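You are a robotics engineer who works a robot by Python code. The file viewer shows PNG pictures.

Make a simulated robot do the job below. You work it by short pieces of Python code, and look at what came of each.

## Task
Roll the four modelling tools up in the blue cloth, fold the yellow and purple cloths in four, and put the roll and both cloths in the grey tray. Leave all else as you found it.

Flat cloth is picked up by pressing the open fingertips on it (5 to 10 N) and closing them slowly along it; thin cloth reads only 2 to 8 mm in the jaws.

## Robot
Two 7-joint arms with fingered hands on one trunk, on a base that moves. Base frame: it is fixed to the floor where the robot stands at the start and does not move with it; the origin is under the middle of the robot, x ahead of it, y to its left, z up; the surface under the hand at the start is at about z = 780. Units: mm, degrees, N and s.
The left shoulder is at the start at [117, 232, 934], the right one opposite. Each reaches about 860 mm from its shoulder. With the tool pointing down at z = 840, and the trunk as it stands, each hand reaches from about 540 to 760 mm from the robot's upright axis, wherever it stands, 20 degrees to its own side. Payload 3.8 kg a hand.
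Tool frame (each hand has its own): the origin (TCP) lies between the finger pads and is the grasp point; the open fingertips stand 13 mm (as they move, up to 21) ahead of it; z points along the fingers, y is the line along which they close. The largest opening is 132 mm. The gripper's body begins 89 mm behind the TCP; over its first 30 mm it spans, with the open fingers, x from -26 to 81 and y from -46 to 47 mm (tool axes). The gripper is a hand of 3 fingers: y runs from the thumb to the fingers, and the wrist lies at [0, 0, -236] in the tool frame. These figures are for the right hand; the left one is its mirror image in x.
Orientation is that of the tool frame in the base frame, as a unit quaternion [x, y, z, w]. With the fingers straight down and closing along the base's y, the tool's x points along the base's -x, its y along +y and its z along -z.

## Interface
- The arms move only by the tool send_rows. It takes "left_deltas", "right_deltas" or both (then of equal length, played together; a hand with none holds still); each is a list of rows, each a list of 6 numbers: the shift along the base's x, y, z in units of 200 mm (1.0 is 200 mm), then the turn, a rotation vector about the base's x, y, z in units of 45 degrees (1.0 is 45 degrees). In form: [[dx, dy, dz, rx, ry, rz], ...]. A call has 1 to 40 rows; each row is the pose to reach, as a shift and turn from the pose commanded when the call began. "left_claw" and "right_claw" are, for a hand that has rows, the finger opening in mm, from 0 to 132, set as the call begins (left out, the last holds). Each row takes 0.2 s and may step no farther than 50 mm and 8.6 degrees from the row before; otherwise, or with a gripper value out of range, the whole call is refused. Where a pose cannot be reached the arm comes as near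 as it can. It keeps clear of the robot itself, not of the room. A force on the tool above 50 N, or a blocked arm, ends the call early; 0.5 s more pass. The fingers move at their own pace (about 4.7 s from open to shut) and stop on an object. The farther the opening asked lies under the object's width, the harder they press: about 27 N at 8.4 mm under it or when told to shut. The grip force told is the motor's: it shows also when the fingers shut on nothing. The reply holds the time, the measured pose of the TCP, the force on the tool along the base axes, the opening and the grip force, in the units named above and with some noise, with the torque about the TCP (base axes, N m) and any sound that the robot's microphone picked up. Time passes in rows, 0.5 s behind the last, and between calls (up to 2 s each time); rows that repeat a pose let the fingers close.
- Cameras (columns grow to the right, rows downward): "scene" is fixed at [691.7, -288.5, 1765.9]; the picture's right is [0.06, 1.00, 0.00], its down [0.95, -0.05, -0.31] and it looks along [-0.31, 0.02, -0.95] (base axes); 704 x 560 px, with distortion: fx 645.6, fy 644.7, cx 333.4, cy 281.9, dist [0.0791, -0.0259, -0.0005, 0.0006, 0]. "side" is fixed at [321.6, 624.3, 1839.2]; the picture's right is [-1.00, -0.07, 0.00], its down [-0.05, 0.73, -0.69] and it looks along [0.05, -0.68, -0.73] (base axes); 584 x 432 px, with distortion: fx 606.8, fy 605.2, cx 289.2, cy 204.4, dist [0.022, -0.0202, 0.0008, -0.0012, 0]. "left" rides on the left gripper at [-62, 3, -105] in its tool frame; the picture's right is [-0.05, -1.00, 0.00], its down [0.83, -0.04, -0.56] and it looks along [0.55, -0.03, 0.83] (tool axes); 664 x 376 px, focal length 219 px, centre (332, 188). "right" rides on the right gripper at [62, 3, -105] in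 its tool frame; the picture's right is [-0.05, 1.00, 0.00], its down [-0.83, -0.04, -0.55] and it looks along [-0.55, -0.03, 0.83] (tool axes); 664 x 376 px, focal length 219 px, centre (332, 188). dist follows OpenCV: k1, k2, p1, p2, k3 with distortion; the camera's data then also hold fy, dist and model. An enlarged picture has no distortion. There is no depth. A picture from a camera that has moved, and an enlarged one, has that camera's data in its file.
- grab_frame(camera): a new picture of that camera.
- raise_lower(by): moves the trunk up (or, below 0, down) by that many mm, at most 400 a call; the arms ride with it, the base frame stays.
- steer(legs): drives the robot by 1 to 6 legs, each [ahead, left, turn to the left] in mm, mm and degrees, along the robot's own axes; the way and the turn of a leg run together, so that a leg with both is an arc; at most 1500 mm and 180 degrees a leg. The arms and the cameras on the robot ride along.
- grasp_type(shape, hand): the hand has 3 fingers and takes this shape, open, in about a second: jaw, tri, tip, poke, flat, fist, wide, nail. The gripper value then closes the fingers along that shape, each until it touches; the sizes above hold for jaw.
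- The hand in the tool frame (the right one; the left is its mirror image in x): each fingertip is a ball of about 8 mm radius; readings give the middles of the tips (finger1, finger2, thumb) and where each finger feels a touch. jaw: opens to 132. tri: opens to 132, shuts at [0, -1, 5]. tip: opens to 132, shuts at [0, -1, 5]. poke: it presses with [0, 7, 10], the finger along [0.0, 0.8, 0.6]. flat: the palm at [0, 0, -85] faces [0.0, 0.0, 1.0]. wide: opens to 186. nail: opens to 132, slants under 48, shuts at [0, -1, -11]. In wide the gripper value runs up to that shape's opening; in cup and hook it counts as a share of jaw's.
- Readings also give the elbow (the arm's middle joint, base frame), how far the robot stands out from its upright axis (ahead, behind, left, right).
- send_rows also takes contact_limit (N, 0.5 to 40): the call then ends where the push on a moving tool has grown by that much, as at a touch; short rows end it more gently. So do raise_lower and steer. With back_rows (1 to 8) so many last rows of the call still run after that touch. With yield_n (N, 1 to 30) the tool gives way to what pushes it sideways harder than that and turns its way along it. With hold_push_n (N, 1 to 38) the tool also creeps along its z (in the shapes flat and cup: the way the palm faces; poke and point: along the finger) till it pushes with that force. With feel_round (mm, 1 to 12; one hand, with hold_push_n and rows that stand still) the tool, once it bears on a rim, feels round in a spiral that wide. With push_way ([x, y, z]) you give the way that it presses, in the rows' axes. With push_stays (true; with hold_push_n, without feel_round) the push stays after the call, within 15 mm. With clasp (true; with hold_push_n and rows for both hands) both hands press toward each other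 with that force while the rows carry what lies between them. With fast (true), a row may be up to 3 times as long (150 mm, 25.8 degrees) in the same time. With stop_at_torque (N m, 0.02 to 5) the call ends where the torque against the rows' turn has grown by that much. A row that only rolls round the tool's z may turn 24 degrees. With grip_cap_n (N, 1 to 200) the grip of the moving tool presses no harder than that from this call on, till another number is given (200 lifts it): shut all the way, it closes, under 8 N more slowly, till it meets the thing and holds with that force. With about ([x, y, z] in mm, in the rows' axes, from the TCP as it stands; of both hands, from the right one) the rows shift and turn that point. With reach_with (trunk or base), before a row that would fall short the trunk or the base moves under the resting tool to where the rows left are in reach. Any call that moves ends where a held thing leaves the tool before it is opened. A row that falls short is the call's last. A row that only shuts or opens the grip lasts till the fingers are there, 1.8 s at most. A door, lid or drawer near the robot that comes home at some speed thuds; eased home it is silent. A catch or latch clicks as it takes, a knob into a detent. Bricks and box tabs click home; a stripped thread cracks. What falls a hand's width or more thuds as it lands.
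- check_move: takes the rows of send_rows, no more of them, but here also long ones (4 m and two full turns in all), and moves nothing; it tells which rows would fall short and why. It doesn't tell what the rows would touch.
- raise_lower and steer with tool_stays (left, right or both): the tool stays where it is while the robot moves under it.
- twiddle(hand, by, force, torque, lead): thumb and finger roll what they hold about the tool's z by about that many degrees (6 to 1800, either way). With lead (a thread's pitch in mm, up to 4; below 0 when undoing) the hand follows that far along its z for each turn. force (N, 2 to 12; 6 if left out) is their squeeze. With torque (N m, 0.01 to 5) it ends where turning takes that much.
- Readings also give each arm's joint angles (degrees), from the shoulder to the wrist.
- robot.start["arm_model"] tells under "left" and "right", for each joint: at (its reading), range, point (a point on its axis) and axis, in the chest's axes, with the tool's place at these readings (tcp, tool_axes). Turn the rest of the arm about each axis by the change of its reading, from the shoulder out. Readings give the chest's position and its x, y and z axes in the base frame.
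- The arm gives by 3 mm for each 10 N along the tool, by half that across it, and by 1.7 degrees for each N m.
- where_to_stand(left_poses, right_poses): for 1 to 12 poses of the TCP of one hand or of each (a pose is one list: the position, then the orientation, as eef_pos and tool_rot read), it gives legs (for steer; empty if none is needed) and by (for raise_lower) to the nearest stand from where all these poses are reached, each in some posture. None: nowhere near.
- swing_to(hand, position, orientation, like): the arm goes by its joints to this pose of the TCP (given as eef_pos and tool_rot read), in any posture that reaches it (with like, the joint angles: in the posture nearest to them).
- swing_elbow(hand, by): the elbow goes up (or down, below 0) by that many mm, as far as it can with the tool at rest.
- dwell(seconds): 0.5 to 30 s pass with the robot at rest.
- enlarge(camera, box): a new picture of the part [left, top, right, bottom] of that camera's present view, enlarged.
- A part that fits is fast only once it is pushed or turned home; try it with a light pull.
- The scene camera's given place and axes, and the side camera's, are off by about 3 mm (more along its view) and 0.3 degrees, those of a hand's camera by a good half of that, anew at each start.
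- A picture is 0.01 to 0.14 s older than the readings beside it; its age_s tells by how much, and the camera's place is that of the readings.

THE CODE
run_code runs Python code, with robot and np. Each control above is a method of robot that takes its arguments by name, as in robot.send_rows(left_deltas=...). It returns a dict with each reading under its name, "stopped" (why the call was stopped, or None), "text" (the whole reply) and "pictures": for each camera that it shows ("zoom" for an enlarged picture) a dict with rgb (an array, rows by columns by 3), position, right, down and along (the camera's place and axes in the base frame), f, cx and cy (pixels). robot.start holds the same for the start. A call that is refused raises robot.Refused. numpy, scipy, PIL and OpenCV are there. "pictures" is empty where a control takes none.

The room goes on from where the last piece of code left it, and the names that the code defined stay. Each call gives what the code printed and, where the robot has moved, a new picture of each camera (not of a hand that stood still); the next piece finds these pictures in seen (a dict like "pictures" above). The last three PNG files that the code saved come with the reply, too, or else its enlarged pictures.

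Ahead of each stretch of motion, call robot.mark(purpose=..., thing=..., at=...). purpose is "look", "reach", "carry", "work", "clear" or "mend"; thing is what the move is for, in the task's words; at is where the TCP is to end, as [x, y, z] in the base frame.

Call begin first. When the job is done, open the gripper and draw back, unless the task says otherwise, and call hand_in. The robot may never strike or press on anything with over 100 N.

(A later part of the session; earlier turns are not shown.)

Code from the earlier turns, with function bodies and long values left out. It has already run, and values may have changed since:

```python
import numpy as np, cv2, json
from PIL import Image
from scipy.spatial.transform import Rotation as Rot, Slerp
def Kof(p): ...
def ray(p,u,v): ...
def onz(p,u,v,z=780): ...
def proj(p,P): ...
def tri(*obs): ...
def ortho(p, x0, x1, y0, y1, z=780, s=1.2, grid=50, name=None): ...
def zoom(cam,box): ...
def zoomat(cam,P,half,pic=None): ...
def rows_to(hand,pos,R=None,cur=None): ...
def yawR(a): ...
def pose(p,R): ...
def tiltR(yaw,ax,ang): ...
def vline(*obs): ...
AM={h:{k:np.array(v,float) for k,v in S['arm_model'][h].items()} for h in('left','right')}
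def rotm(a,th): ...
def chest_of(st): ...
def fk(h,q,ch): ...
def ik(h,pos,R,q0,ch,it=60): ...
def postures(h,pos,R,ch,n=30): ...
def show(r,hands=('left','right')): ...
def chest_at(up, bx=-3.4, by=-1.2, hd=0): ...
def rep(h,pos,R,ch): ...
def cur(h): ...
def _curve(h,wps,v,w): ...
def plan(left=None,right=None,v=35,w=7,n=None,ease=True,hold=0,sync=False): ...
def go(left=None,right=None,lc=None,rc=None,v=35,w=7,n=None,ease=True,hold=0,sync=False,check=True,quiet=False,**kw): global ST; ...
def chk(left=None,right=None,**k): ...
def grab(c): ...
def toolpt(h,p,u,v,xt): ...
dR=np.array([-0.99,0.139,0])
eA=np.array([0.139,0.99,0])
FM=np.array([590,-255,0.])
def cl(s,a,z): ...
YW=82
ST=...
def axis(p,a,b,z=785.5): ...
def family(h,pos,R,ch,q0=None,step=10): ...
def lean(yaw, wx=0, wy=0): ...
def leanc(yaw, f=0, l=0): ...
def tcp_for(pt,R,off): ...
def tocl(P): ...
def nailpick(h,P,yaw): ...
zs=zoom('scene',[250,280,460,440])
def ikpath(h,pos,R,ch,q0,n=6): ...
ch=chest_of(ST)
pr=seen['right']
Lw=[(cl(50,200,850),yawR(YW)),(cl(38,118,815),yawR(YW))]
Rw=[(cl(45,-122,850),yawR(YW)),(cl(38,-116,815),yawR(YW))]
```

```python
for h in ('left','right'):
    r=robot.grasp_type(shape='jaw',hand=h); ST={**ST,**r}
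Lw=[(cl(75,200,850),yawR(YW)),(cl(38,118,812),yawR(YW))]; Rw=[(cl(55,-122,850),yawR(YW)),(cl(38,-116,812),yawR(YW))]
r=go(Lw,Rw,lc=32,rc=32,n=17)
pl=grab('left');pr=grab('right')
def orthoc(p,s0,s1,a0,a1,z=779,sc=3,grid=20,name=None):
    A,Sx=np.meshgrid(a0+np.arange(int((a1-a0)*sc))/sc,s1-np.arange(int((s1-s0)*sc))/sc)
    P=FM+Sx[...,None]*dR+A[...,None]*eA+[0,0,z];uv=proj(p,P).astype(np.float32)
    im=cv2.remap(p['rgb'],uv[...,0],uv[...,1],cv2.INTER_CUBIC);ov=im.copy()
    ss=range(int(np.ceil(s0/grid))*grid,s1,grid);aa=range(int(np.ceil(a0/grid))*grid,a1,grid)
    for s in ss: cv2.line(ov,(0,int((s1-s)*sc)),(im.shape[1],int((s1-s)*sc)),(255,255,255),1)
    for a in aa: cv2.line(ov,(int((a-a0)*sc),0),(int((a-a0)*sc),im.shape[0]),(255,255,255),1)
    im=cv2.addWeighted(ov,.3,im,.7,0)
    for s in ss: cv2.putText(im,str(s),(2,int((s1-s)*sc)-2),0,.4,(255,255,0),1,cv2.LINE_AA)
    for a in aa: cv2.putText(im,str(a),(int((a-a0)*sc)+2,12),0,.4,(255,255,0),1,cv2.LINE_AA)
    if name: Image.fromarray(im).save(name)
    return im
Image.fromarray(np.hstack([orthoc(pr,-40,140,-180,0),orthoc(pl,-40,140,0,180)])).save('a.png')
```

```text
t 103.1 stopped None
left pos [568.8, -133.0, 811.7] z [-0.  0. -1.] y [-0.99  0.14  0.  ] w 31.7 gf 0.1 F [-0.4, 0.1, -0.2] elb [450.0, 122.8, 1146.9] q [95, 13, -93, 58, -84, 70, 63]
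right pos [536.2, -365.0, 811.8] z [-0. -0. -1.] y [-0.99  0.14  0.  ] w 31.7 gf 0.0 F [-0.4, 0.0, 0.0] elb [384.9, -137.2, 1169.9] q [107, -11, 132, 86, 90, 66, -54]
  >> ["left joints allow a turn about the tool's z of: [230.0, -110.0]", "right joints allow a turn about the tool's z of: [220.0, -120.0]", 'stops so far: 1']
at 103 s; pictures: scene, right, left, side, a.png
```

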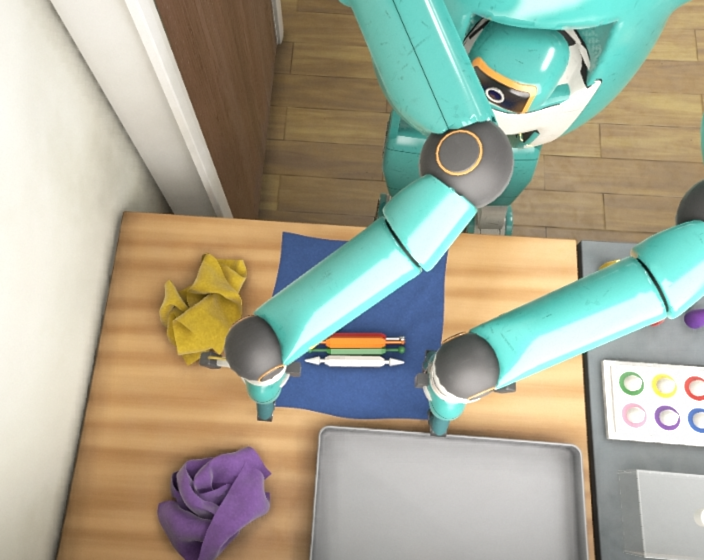

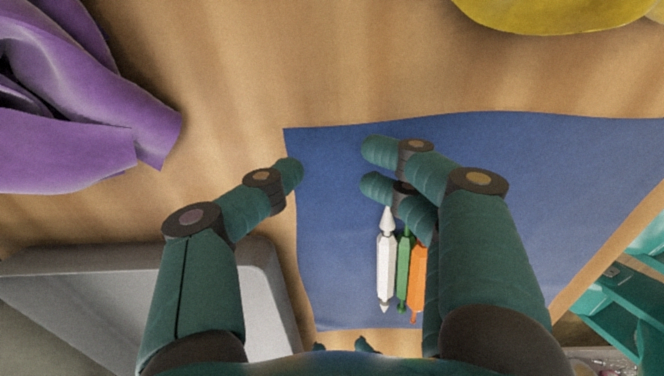

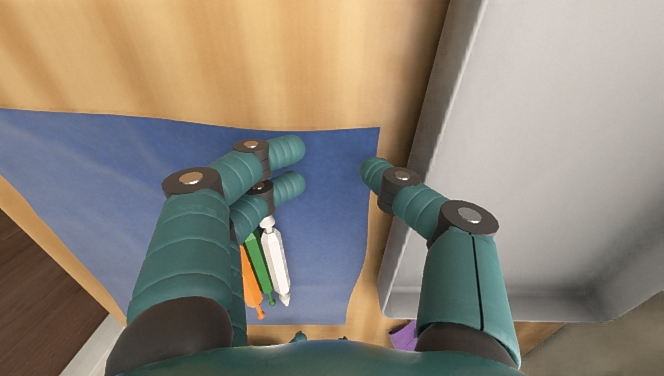

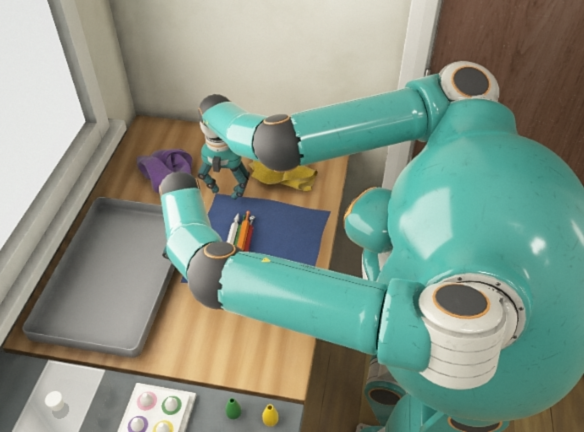

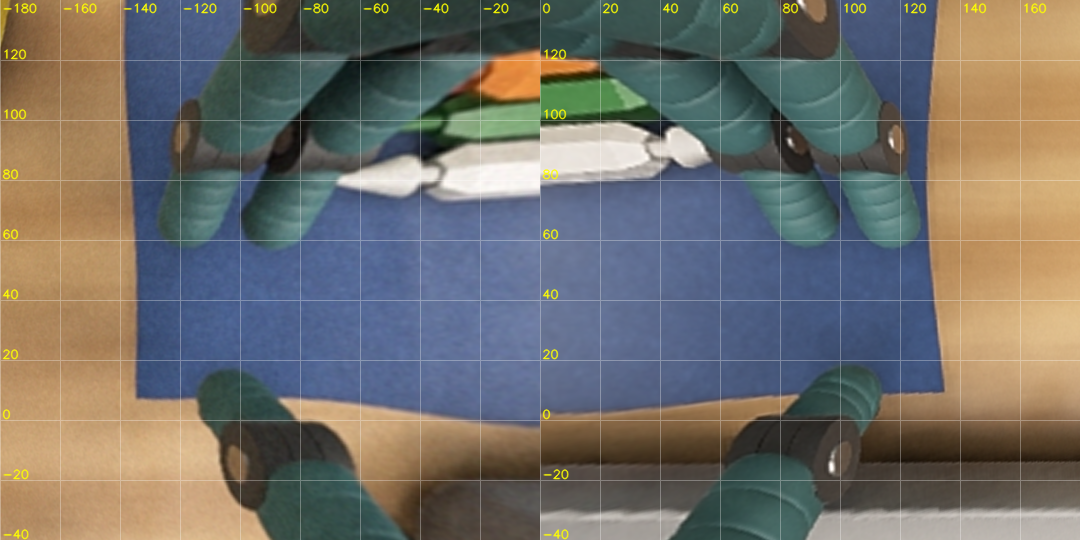

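```python
Rp=leanc(YW,1.5)
r=go([(cl(38,113,794),Rp)],[(cl(36.5,-117,793.5),Rp)],v=10,quiet=True)
r=go([cur('left')[0]],[cur('right')[0]],n=5,hold_push_n=6,check=False)
print(r.get('left_touch'),r.get('right_touch'))
pL,_=cur('left');pR,_=cur('right')
r=go([pL+14*dR],[pR+14*dR],n=6,ease=False,hold=3,hold_push_n=6,lc=0,rc=0,grip_cap_n=20,check=False)
print(r['left_fingertips'],r['right_fingertips'],r.get('left_touch'),r.get('right_touch'))
zl=zoom('left',[200,90,480,250]); zr=zoom('right',[190,90,470,250])
```

```text
t 105.6 stopped None
left pos [568.6, -138.2, 791.9] z [-0.01 -0.   -1.  ] y [-0.99  0.13  0.01] w 32.0 gf 0.0 F [0.5, 0.5, 7.9] elb [442.9, 110.1, 1131.1] q [93, 10, -94, 52, -84, 69, 61]
right pos [538.0, -365.3, 790.6] z [-0.02  0.   -1.  ] y [-0.99  0.14  0.02] w 32.0 gf 0.2 F [0.1, 1.0, 7.7] elb [386.2, -147.0, 1156.0] q [104, -10, 132, 82, 90, 65, -52]
  >> ["left joints allow a turn about the tool's z of: [230.0, -110.0]", "right joints allow a turn about the tool's z of: [220.0, -120.0]", 'stops so far: 1']
[None, None, [-5.1, -28.2, 14.6]] [None, None, [-5.3, -26.3, 13.7]]
t 107.9 stopped None
left pos [554.0, -136.8, 792.5] z [-0.02  0.   -1.  ] y [-0.99  0.14  0.02] w 0.0 gf 20.6 F [-1.1, -0.8, 7.5] elb [445.9, 118.1, 1135.0] q [93, 11, -94, 57, -85, 69, 64]
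right pos [524.3, -363.9, 791.2] z [-0.02  0.   -1.  ] y [-0.99  0.14  0.02] w 0.0 gf 19.6 F [0.4, 1.2, 6.7] elb [384.0, -139.0, 1158.2] q [104, -12, 133, 86, 92, 65, -55]
  >> ["left joints allow a turn about the tool's z of: [230.0, -110.0]", "right joints allow a turn about the tool's z of: [220.0, -110.0]", 'stops so far: 1']
[[-12.3, 5.3, 5.2], [12.1, 4.4, 5.4], [-0.2, -6.6, 4.3]] [[11.8, 4.0, 6.5], [-11.9, 2.6, 6.4], [0.0, -6.4, 4.2]] [None, [8.2, 3.1, 14.7], None] None
at 108 s; pictures: scene, right, left, side, 202_zoom.png, 203_zoom.png
```

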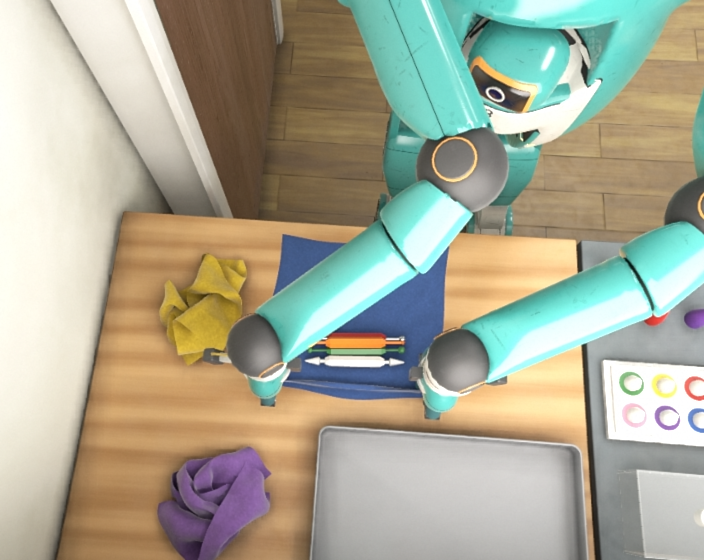

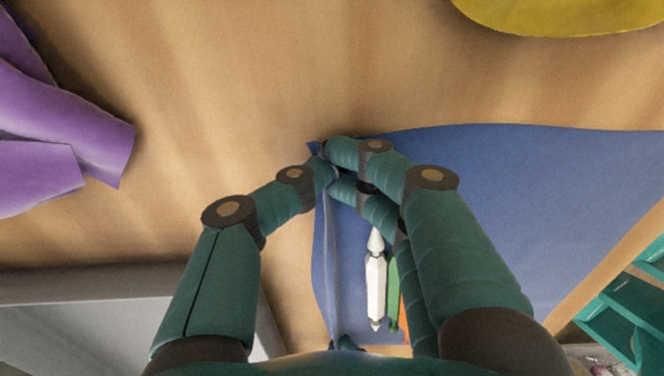

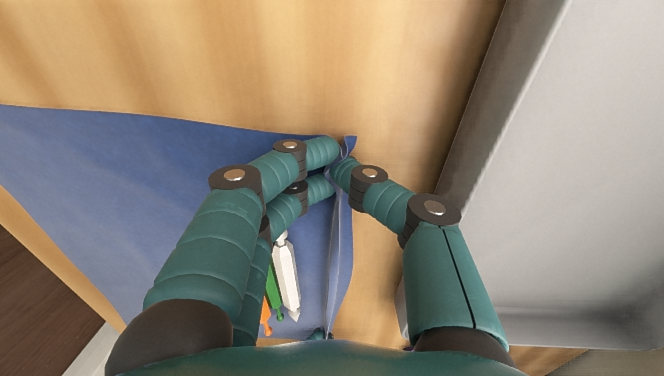

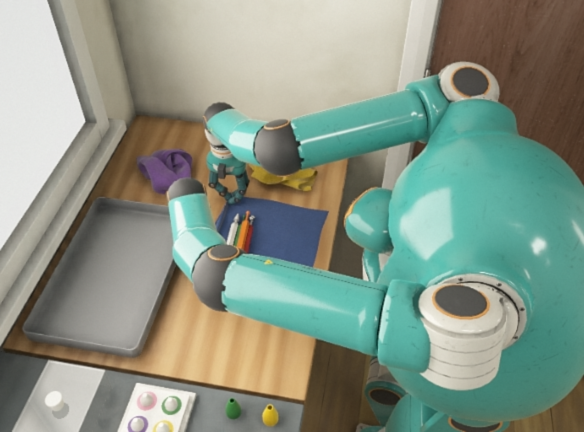

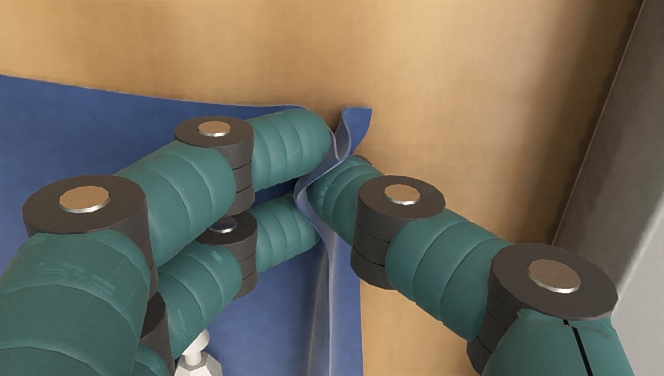

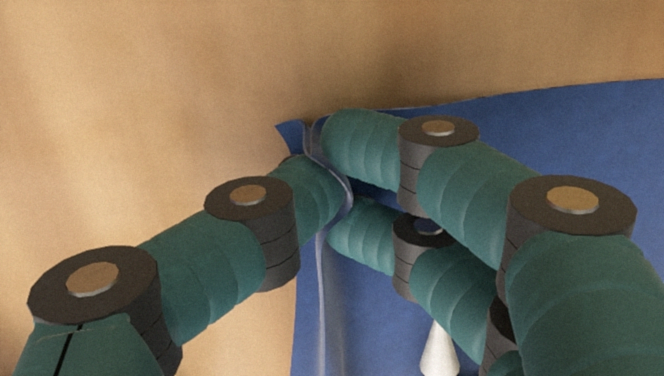

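```python
robot.mark(purpose='work',thing='blue cloth, fold its edge over the tools',at=cl(145,-116,805).tolist())
def both(seq,aL=113,aR=-117):
    L=[(cl(s,aL-i,z),leanc(YW,f,0)) for s,z,f,i in seq]; R_=[(cl(s,aR+i,z-1),leanc(YW,f,f*0.25)) for s,z,f,i in seq]; return L,R_
L,R_=both([(56,810,0,1),(78,829,-6,3),(108,836,-13,3)])
r=go(L,R_,v=10,sync=True)
zl=zoom('left',[180,120,460,370]); zr=zoom('right',[200,120,480,370]); zs=zoom('scene',[250,280,460,440])
```

```text
t 110.1 stopped None
left pos [499.2, -130.4, 833.4] z [ 0.22 -0.03 -0.97] y [-0.97  0.13 -0.23] w 0.0 gf 20.5 F [-0.2, -0.2, -0.4] elb [458.9, 144.9, 1194.9] q [102, 20, -100, 91, -102, 65, 97]
right pos [466.4, -352.5, 832.0] z [ 0.22  0.03 -0.97] y [-0.97  0.14 -0.22] w 0.0 gf 20.5 F [0.1, 0.0, -0.4] elb [365.9, -94.0, 1194.1] q [114, -17, 139, 116, 115, 66, -84]
  >> ["left joints allow a turn about the tool's z of: [270.0, -110.0]", "right joints allow a turn about the tool's z of: [260.0, -90.0]", 'stops so far: 1']
at 110 s; pictures: scene, right, left, side, 207_zoom.png, 208_zoom.png, 209_zoom.png
```

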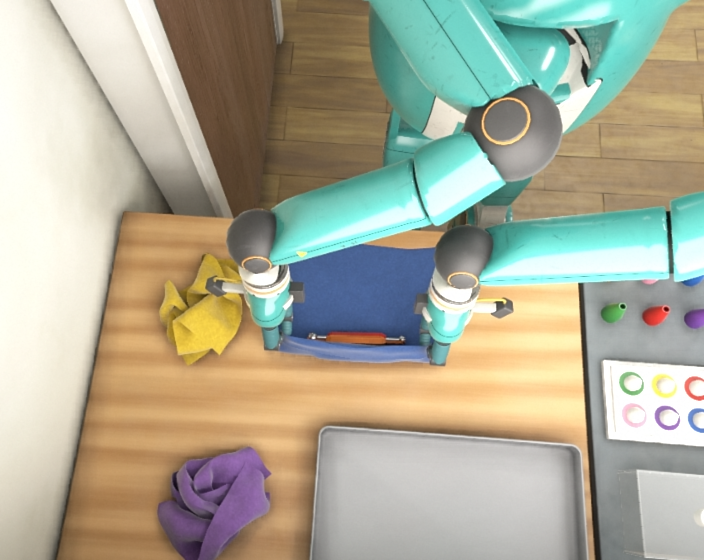

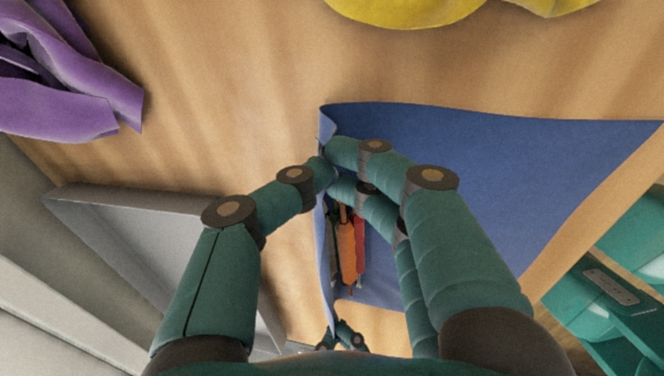

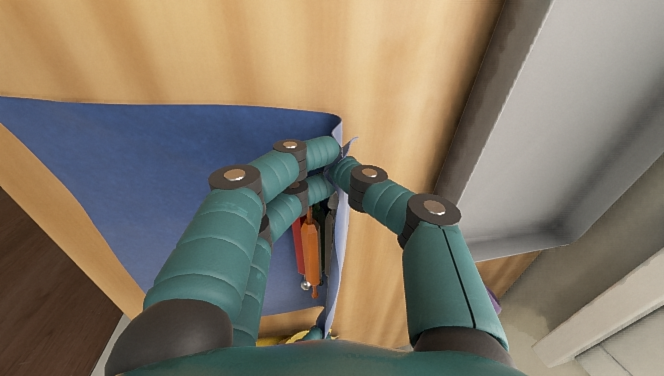

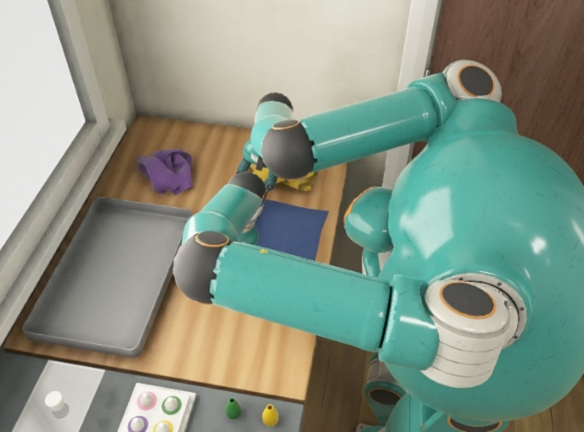

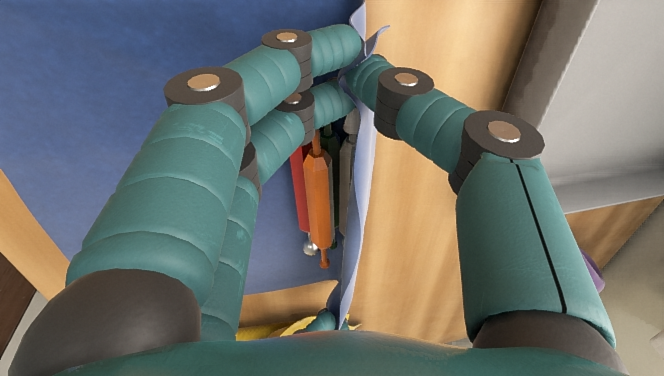

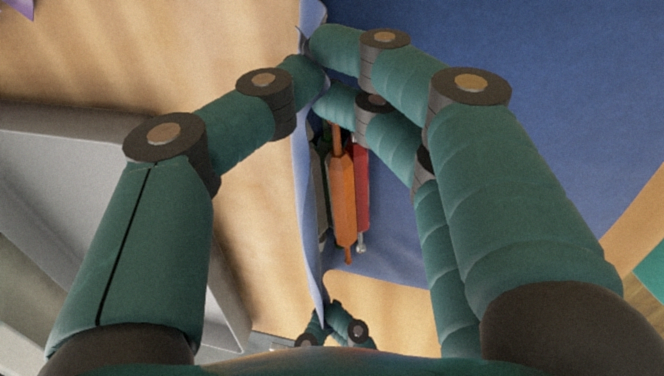

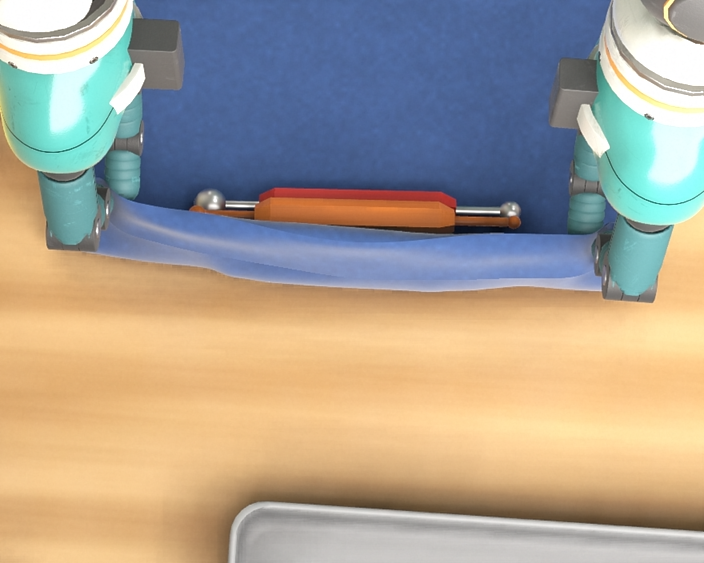

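```python
L,R_=both([(132,829,-18,2),(150,812,-22,0)])
R_=[(p+dR*(-5),R) for p,R in R_]; L=[(p+dR*4,R) for p,R in L]
r=go(L,R_,v=9,sync=True)
zl=zoom('left',[200,90,500,340]); zr=zoom('right',[170,90,470,340]); zs=zoom('scene',[250,260,460,420])
```

```text
t 112.1 stopped None
left pos [452.1, -121.5, 811.4] z [ 0.37 -0.05 -0.93] y [-0.92  0.13 -0.37] w 0.0 gf 19.8 F [-0.3, -1.0, -0.1] elb [454.0, 128.1, 1188.9] q [102, 16, -105, 103, -119, 68, 120]
right pos [429.5, -350.0, 810.4] z [ 0.39  0.04 -0.92] y [-0.91  0.14 -0.38] w 0.0 gf 20.1 F [-0.3, 0.9, -0.3] elb [366.3, -96.9, 1166.2] q [109, -18, 144, 127, 137, 74, -102]
  >> ["left joints allow a turn about the tool's z of: [20.0, -100.0]", "right joints allow a turn about the tool's z of: [270.0, 0.0]", 'stops so far: 1']
at 112 s; pictures: scene, right, left, side, 213_zoom.png, 214_zoom.png, 215_zoom.png
```

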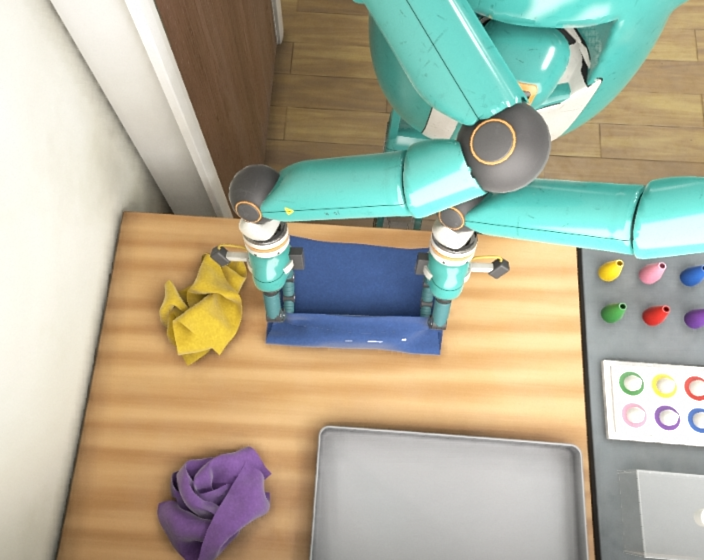

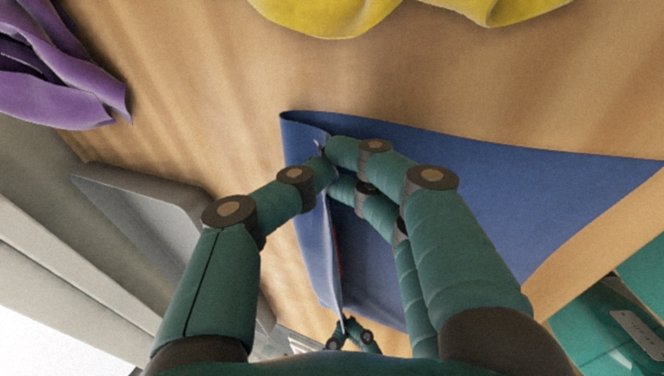

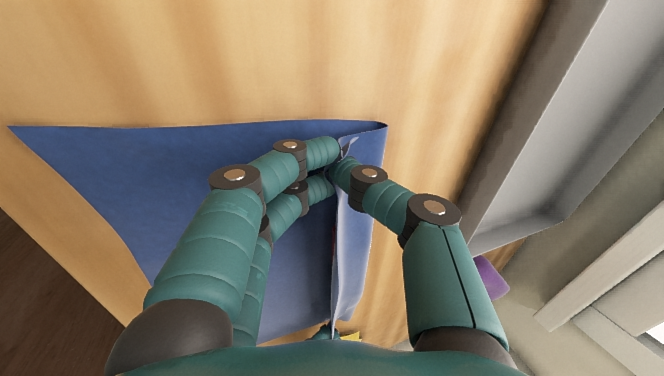

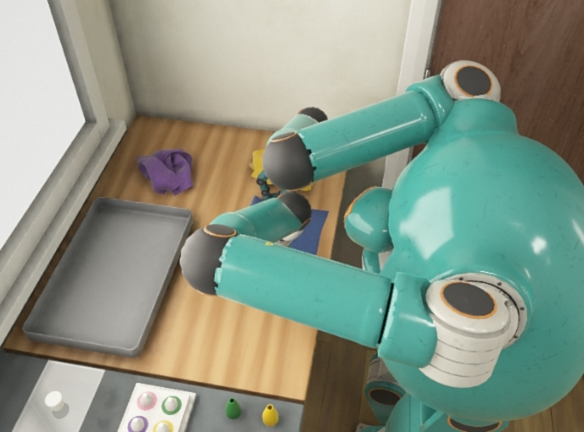

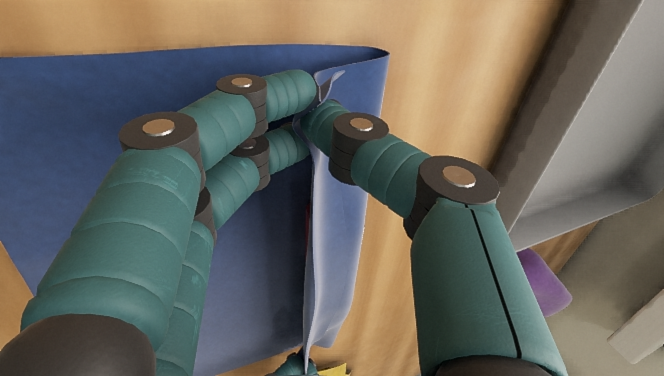

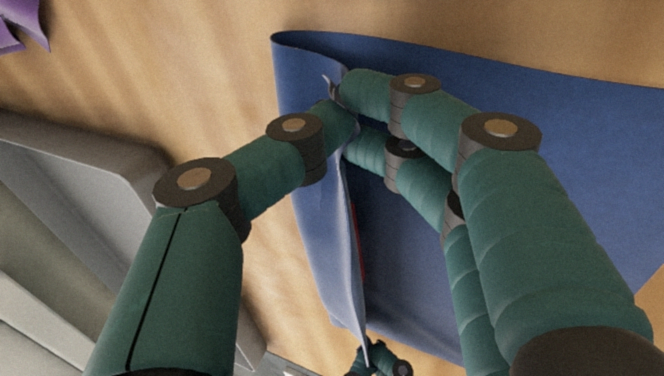

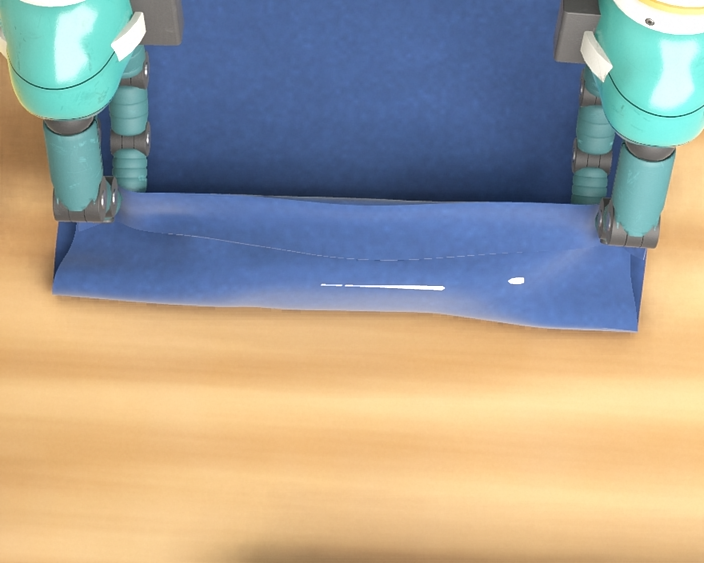

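```python
print('red front R',tocl(onz(zr,357,207,787)),tocl(onz(zr,367,270,787)),' L',tocl(onz(zl,306,205,787)),tocl(onz(zl,306,255,787)))
print('crease',[tocl(onz(zs,*q,787)) for q in[(55,293),(200,303),(350,311),(440,315),(540,326),(637,331)]])
for z in (800,808): print('white streak',tocl(onz(zs,380,287,z)),'ridge',tocl(onz(zs,380,199,z)),'edge',tocl(onz(zs,380,260,z)))
print('near edge',tocl(onz(seen['left'],8,126,779)),tocl(onz(seen['scene'],350,244,779)))
za=zoom('right',[280,170,390,340]); zb=zoom('left',[290,170,400,340])
```

```text
red front R [135.7 -42.9 787. ] [139.7  21.9 787. ]  L [141.5  46.8 787. ] [138.9   3.4 787. ]
crease [array([ 102.8, -140.1,  787. ]), array([103.6, -73.2, 787. ]), array([105.6,  -4.3, 787. ]), array([107.2,  36.9, 787. ]), array([105.8,  82.8, 787. ]), array([107.2, 127.2, 787. ])]
white streak [115.    8.2 800. ] ridge [156.2   5.4 800. ] edge [127.5   7.4 800. ]
white streak [113.2   8.  808. ] ridge [154.    5.2 808. ] edge [125.6   7.2 808. ]
near edge [285.1 138.4 779. ] [280.6 -23.9 779. ]
at 112 s; pictures: 217_zoom.png, 218_zoom.png
```

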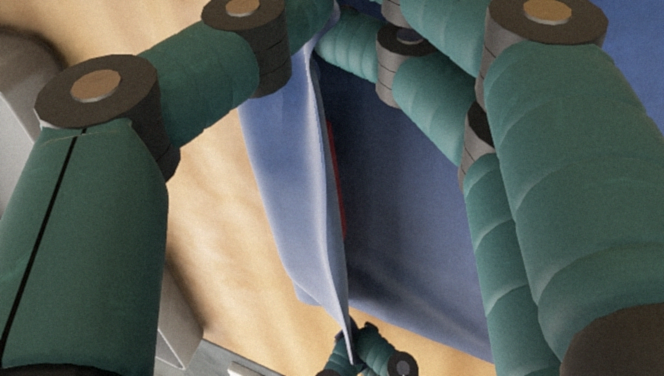

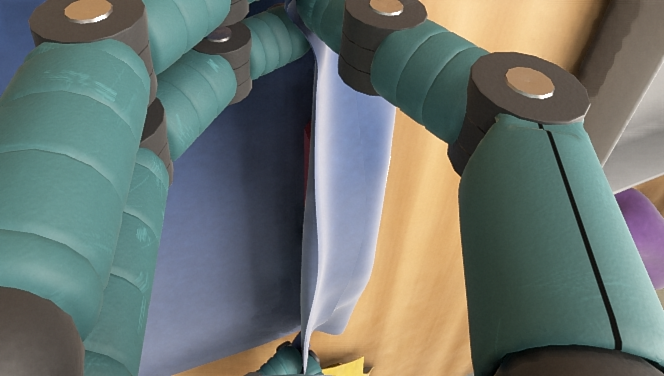

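```python
L,R_=both([(149,800,-20,1)])
R_=[(p+dR*(-3),R) for p,R in R_]; L=[(p+dR*2,R) for p,R in L]
r=go(L,R_,n=3,sync=True,quiet=True)
robot.mark(purpose='clear',thing='blue cloth',at=cl(130,-200,850).tolist())
r=go([cur('left')[0]],[cur('right')[0]],n=4,lc=20,rc=20,quiet=True)
pL,RL=cur('left');pR,RR=cur('right')
r=go([pL+28*eA+[0,0,14],(pL+45*eA+[0,0,50],leanc(YW,-12))],[pR-26*eA+[0,0,16],(pR-42*eA+[0,0,60],leanc(YW,-10))],v=22,sync=True)
zl=zoom('left',[200,130,470,340]); zr=zoom('right',[200,130,470,340]); zs=zoom('scene',[250,230,460,390])
```

```text
t 116.1 stopped None
left pos [463.0, -78.8, 850.3] z [ 0.2  -0.03 -0.98] y [-0.97  0.14 -0.2 ] w 23.0 gf 0.0 F [-0.2, -0.2, -0.2] elb [465.1, 186.0, 1224.0] q [105, 28, -102, 108, -104, 64, 105]
right pos [424.2, -392.7, 859.7] z [ 0.17 -0.03 -0.99] y [-0.98  0.13 -0.17] w 20.9 gf 0.1 F [-0.2, 0.0, -0.3] elb [373.1, -107.1, 1200.1] q [114, -15, 134, 122, 111, 69, -90]
  >> ["left joints allow a turn about the tool's z of: [280.0, -70.0]", "right joints allow a turn about the tool's z of: [260.0, -50.0]", 'stops so far: 1']
at 116 s; pictures: scene, right, left, side, 225_zoom.png, 226_zoom.png, 227_zoom.png
```

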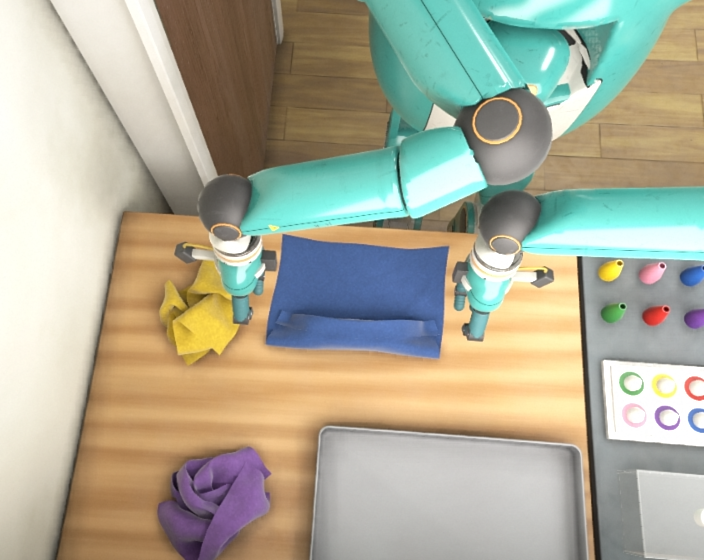

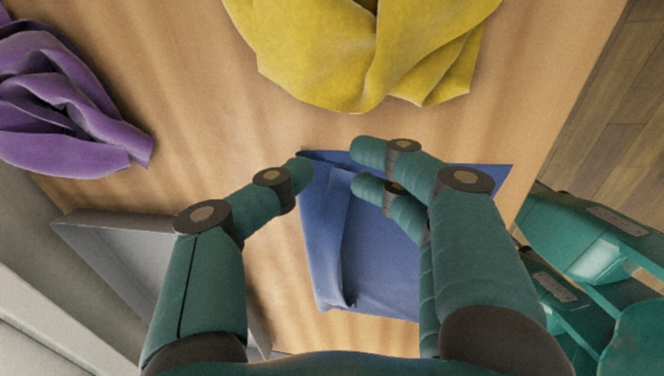

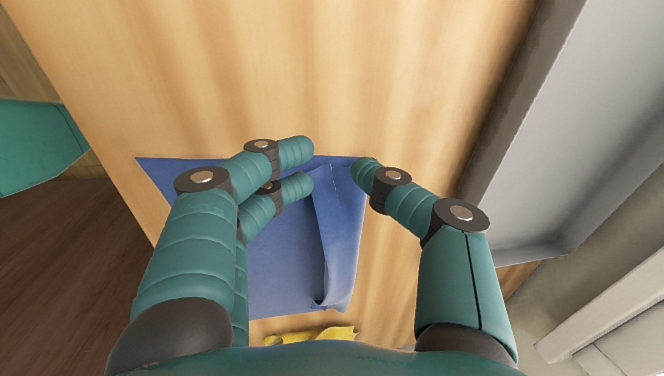

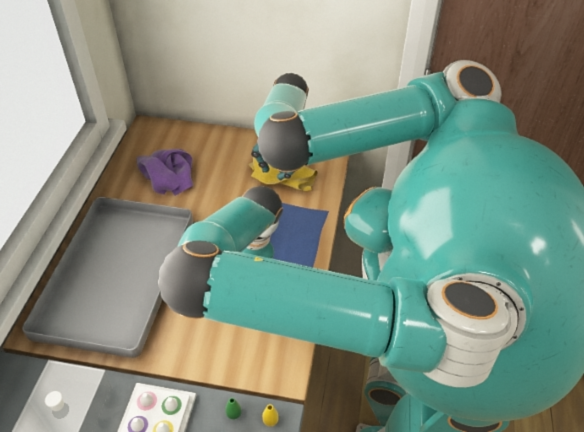

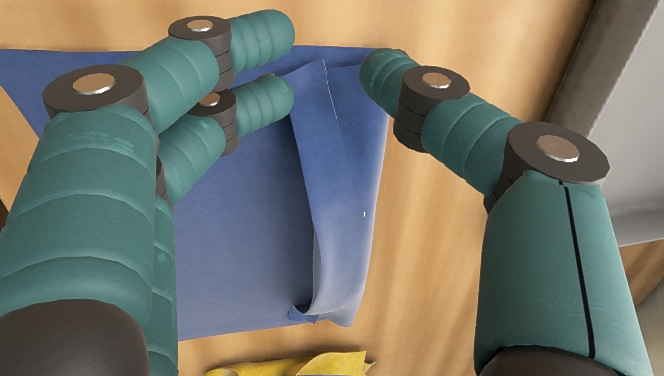

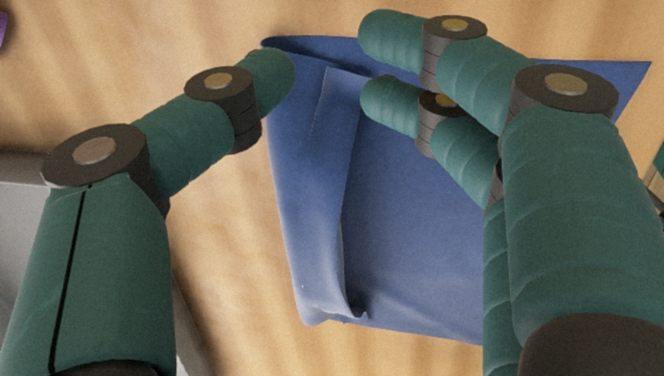

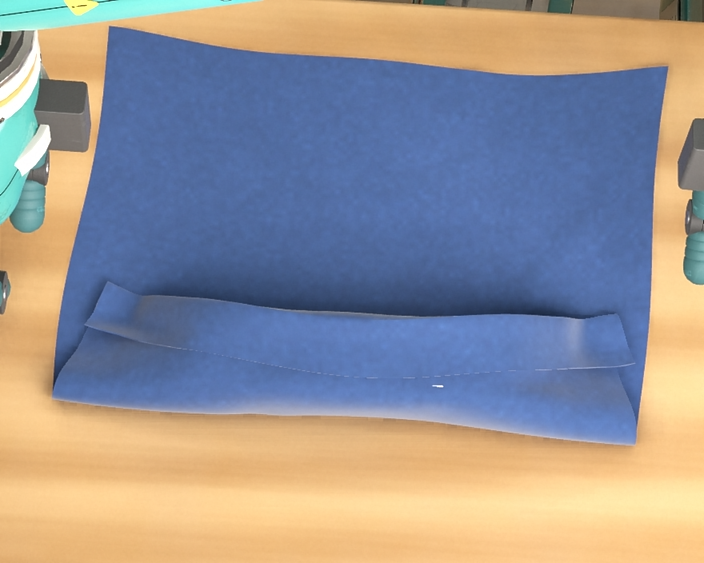

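```python
robot.mark(purpose='reach',thing='bundle of tools in the blue cloth',at=cl(119,2,797).tolist())
Lw=[(cl(130,70,858),leanc(YW,-4)),(cl(124,2,842),leanc(YW+1,0))]
Rw=[([455,-450,875],leanc(YW,0,-8)),([480,-490,868],leanc(YW,0,-15))]
def stroke_poses(sf,zf,w,angs,a=2,yaw=83,dsl=None):
    # front fingertip centres at (sf,zf); hand tilted so that the wrist leads by ang
    off=np.array([0,w/2+8,5]);return [(tcp_for(cl(sf[i],a,zf[i]),leanc(yaw,-g),off),leanc(yaw,-g)) for i,g in enumerate(angs)]
T=stroke_poses([148,150,151,151],[792,789,788,790],31,[0,18,36,54])
chk(Lw+T,Rw+[Rw[-1]]*4,sync=True)
r=go(Lw,Rw,lc=46,v=30)
zl=zoom('left',[200,0,470,330]); zr=zoom('right',[230,130,430,300])
```

```text
every row is in reach
t 118.0 stopped None
left pos [467.1, -235.2, 842.1] z [ 0.  0. -1.] y [-0.99  0.12 -0.  ] w 47.5 gf 0.1 F [-0.3, 0.0, -0.1] elb [414.1, 46.0, 1165.1] q [102, 0, -92, 58, -83, 72, 79]
right pos [479.6, -489.2, 867.4] z [ 0.04  0.26 -0.97] y [-0.99  0.14  0.  ] w 20.9 gf 0.0 F [-0.4, 0.2, -0.2] elb [402.0, -274.0, 1188.0] q [102, 13, 126, 82, 91, 86, -74]
  >> ["left joints allow a turn about the tool's z of: [250.0, -90.0]", "right joints allow a turn about the tool's z of: [240.0, -90.0]", 'stops so far: 1']
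at 118 s; pictures: scene, right, left, side, 232_zoom.png, 233_zoom.png
```

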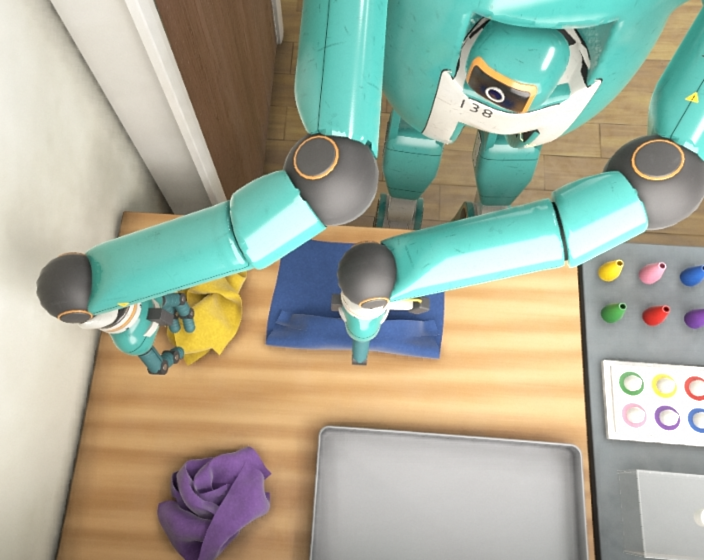

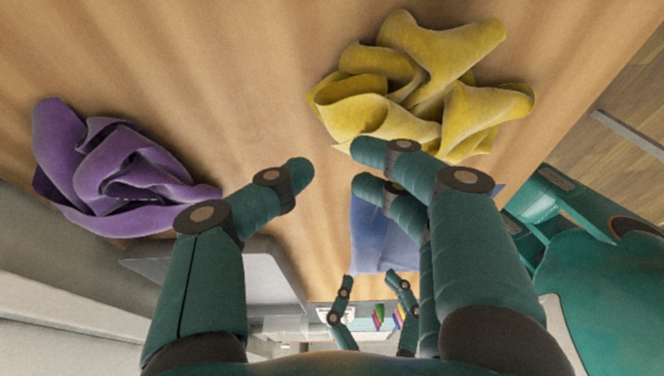

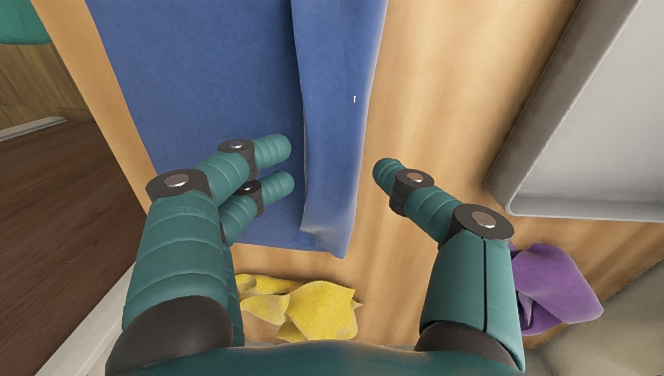

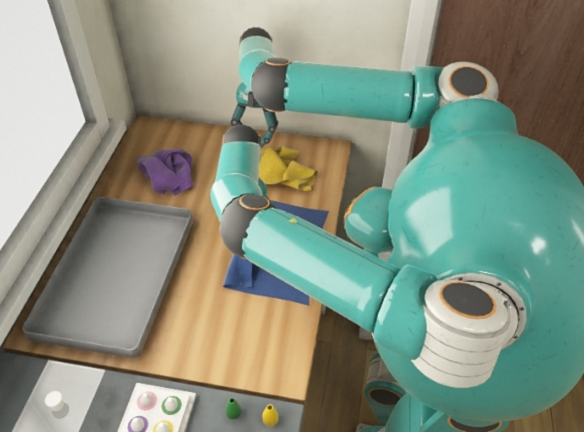

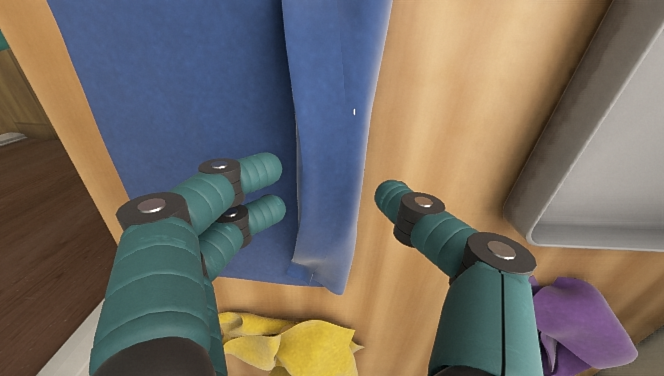

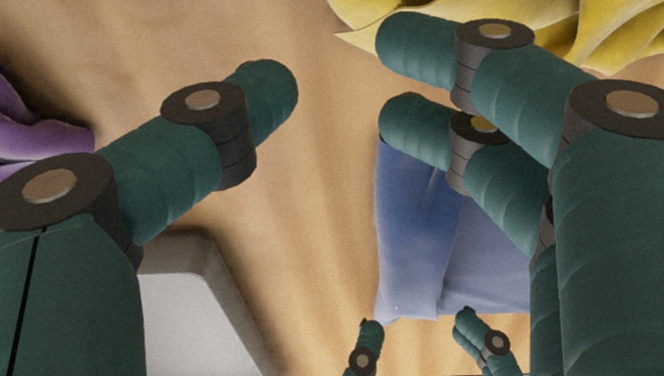

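```python
pl=seen['left']
print('ridge',[tocl(onz(zl,*q,800)) for q in[(291,90),(298,140),(299,180)]],'rear',[tocl(onz(zl,*q,790)) for q in[(377,80),(368,140),(362,190)]])
print('white spot',tocl(tri((zl,354,112),(zs,437,386))[0]),tri((zl,354,112),(zs,437,386))[1])
zl2=zoom('left',[260,150,420,290])
```

```text
ridge [array([148.2,  42.7, 800. ]), array([144.4,  16.2, 800. ]), array([143.6,  -9.9, 800. ])] rear [array([101.5,  49.9, 790. ]), array([101.2,  16.2, 790. ]), array([ 99.7, -19.5, 790. ])]
white spot [115.   34.6 808.5] [1.4, 1.4]
at 118 s; pictures: 235_zoom.png
```

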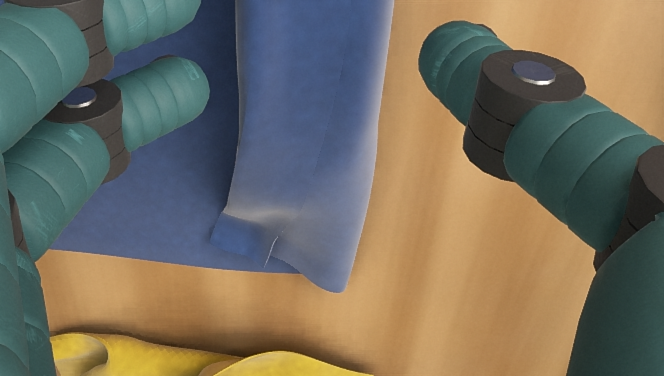

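```python
r=go([(cl(123.5,2,815),leanc(83,0)),(cl(122,2,797),leanc(83,0))],None,v=12,lc=50,quiet=True)
r=go([cl(123,2,797)],None,n=2,hold=4,lc=31,grip_cap_n=4)
print(r['left_fingertips'],r.get('left_touch'))
zl=zoom('left',[200,60,470,300])
```

```text
t 121.4 stopped None
left pos [469.0, -236.9, 797.0] z [-0.  0. -1.] y [-0.99  0.12  0.  ] w 31.7 gf 0.0 F [-0.3, -0.2, -0.3] elb [403.1, 36.0, 1133.8] q [97, -4, -94, 51, -84, 70, 75]
  >> ["left joints allow a turn about the tool's z of: [240.0, -100.0]", 'stops so far: 1']
[[-11.8, 24.3, 5.0], [11.6, 24.1, 6.4], [-0.2, -24.9, 3.5]] None
at 121 s; pictures: scene, left, side, 240_zoom.png
```

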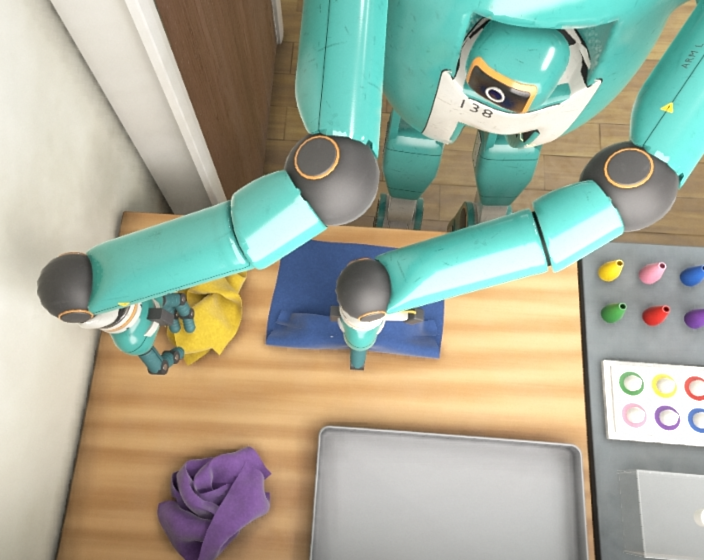

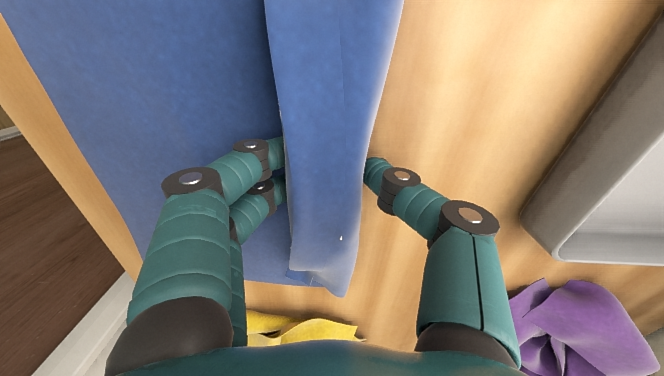

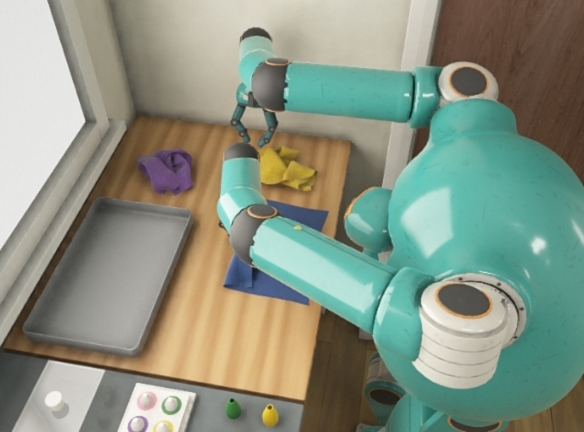

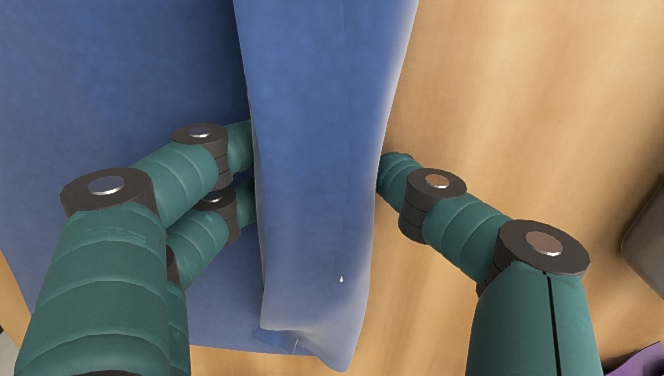

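```python
r=go([cl(123,2,797)],None,n=1,hold=3,lc=24,grip_cap_n=4)
print(r['left_fingertips'],r.get('left_touch'))
zl=zoom('left',[200,60,470,300]); zs=zoom('scene',[250,230,460,390]); zr=zoom('right',[310,230,430,330])
```

```text
t 122.3 stopped None
left pos [469.0, -235.4, 797.1] z [-0.  0. -1.] y [-0.99  0.12  0.  ] w 29.5 gf 4.4 F [-0.2, -0.4, 0.1] elb [404.0, 38.0, 1135.1] q [97, -4, -95, 51, -84, 70, 76]
  >> ["left joints allow a turn about the tool's z of: [240.0, -100.0]", 'stops so far: 1']
[[-12.4, 21.9, 5.2], [12.4, 21.1, 5.7], [0.2, -21.5, 3.1]] [[-12.6, 15.9, 8.4], [10.6, 15.1, 5.5], None]
at 122 s; pictures: scene, side, 244_zoom.png, 245_zoom.png, 246_zoom.png
```

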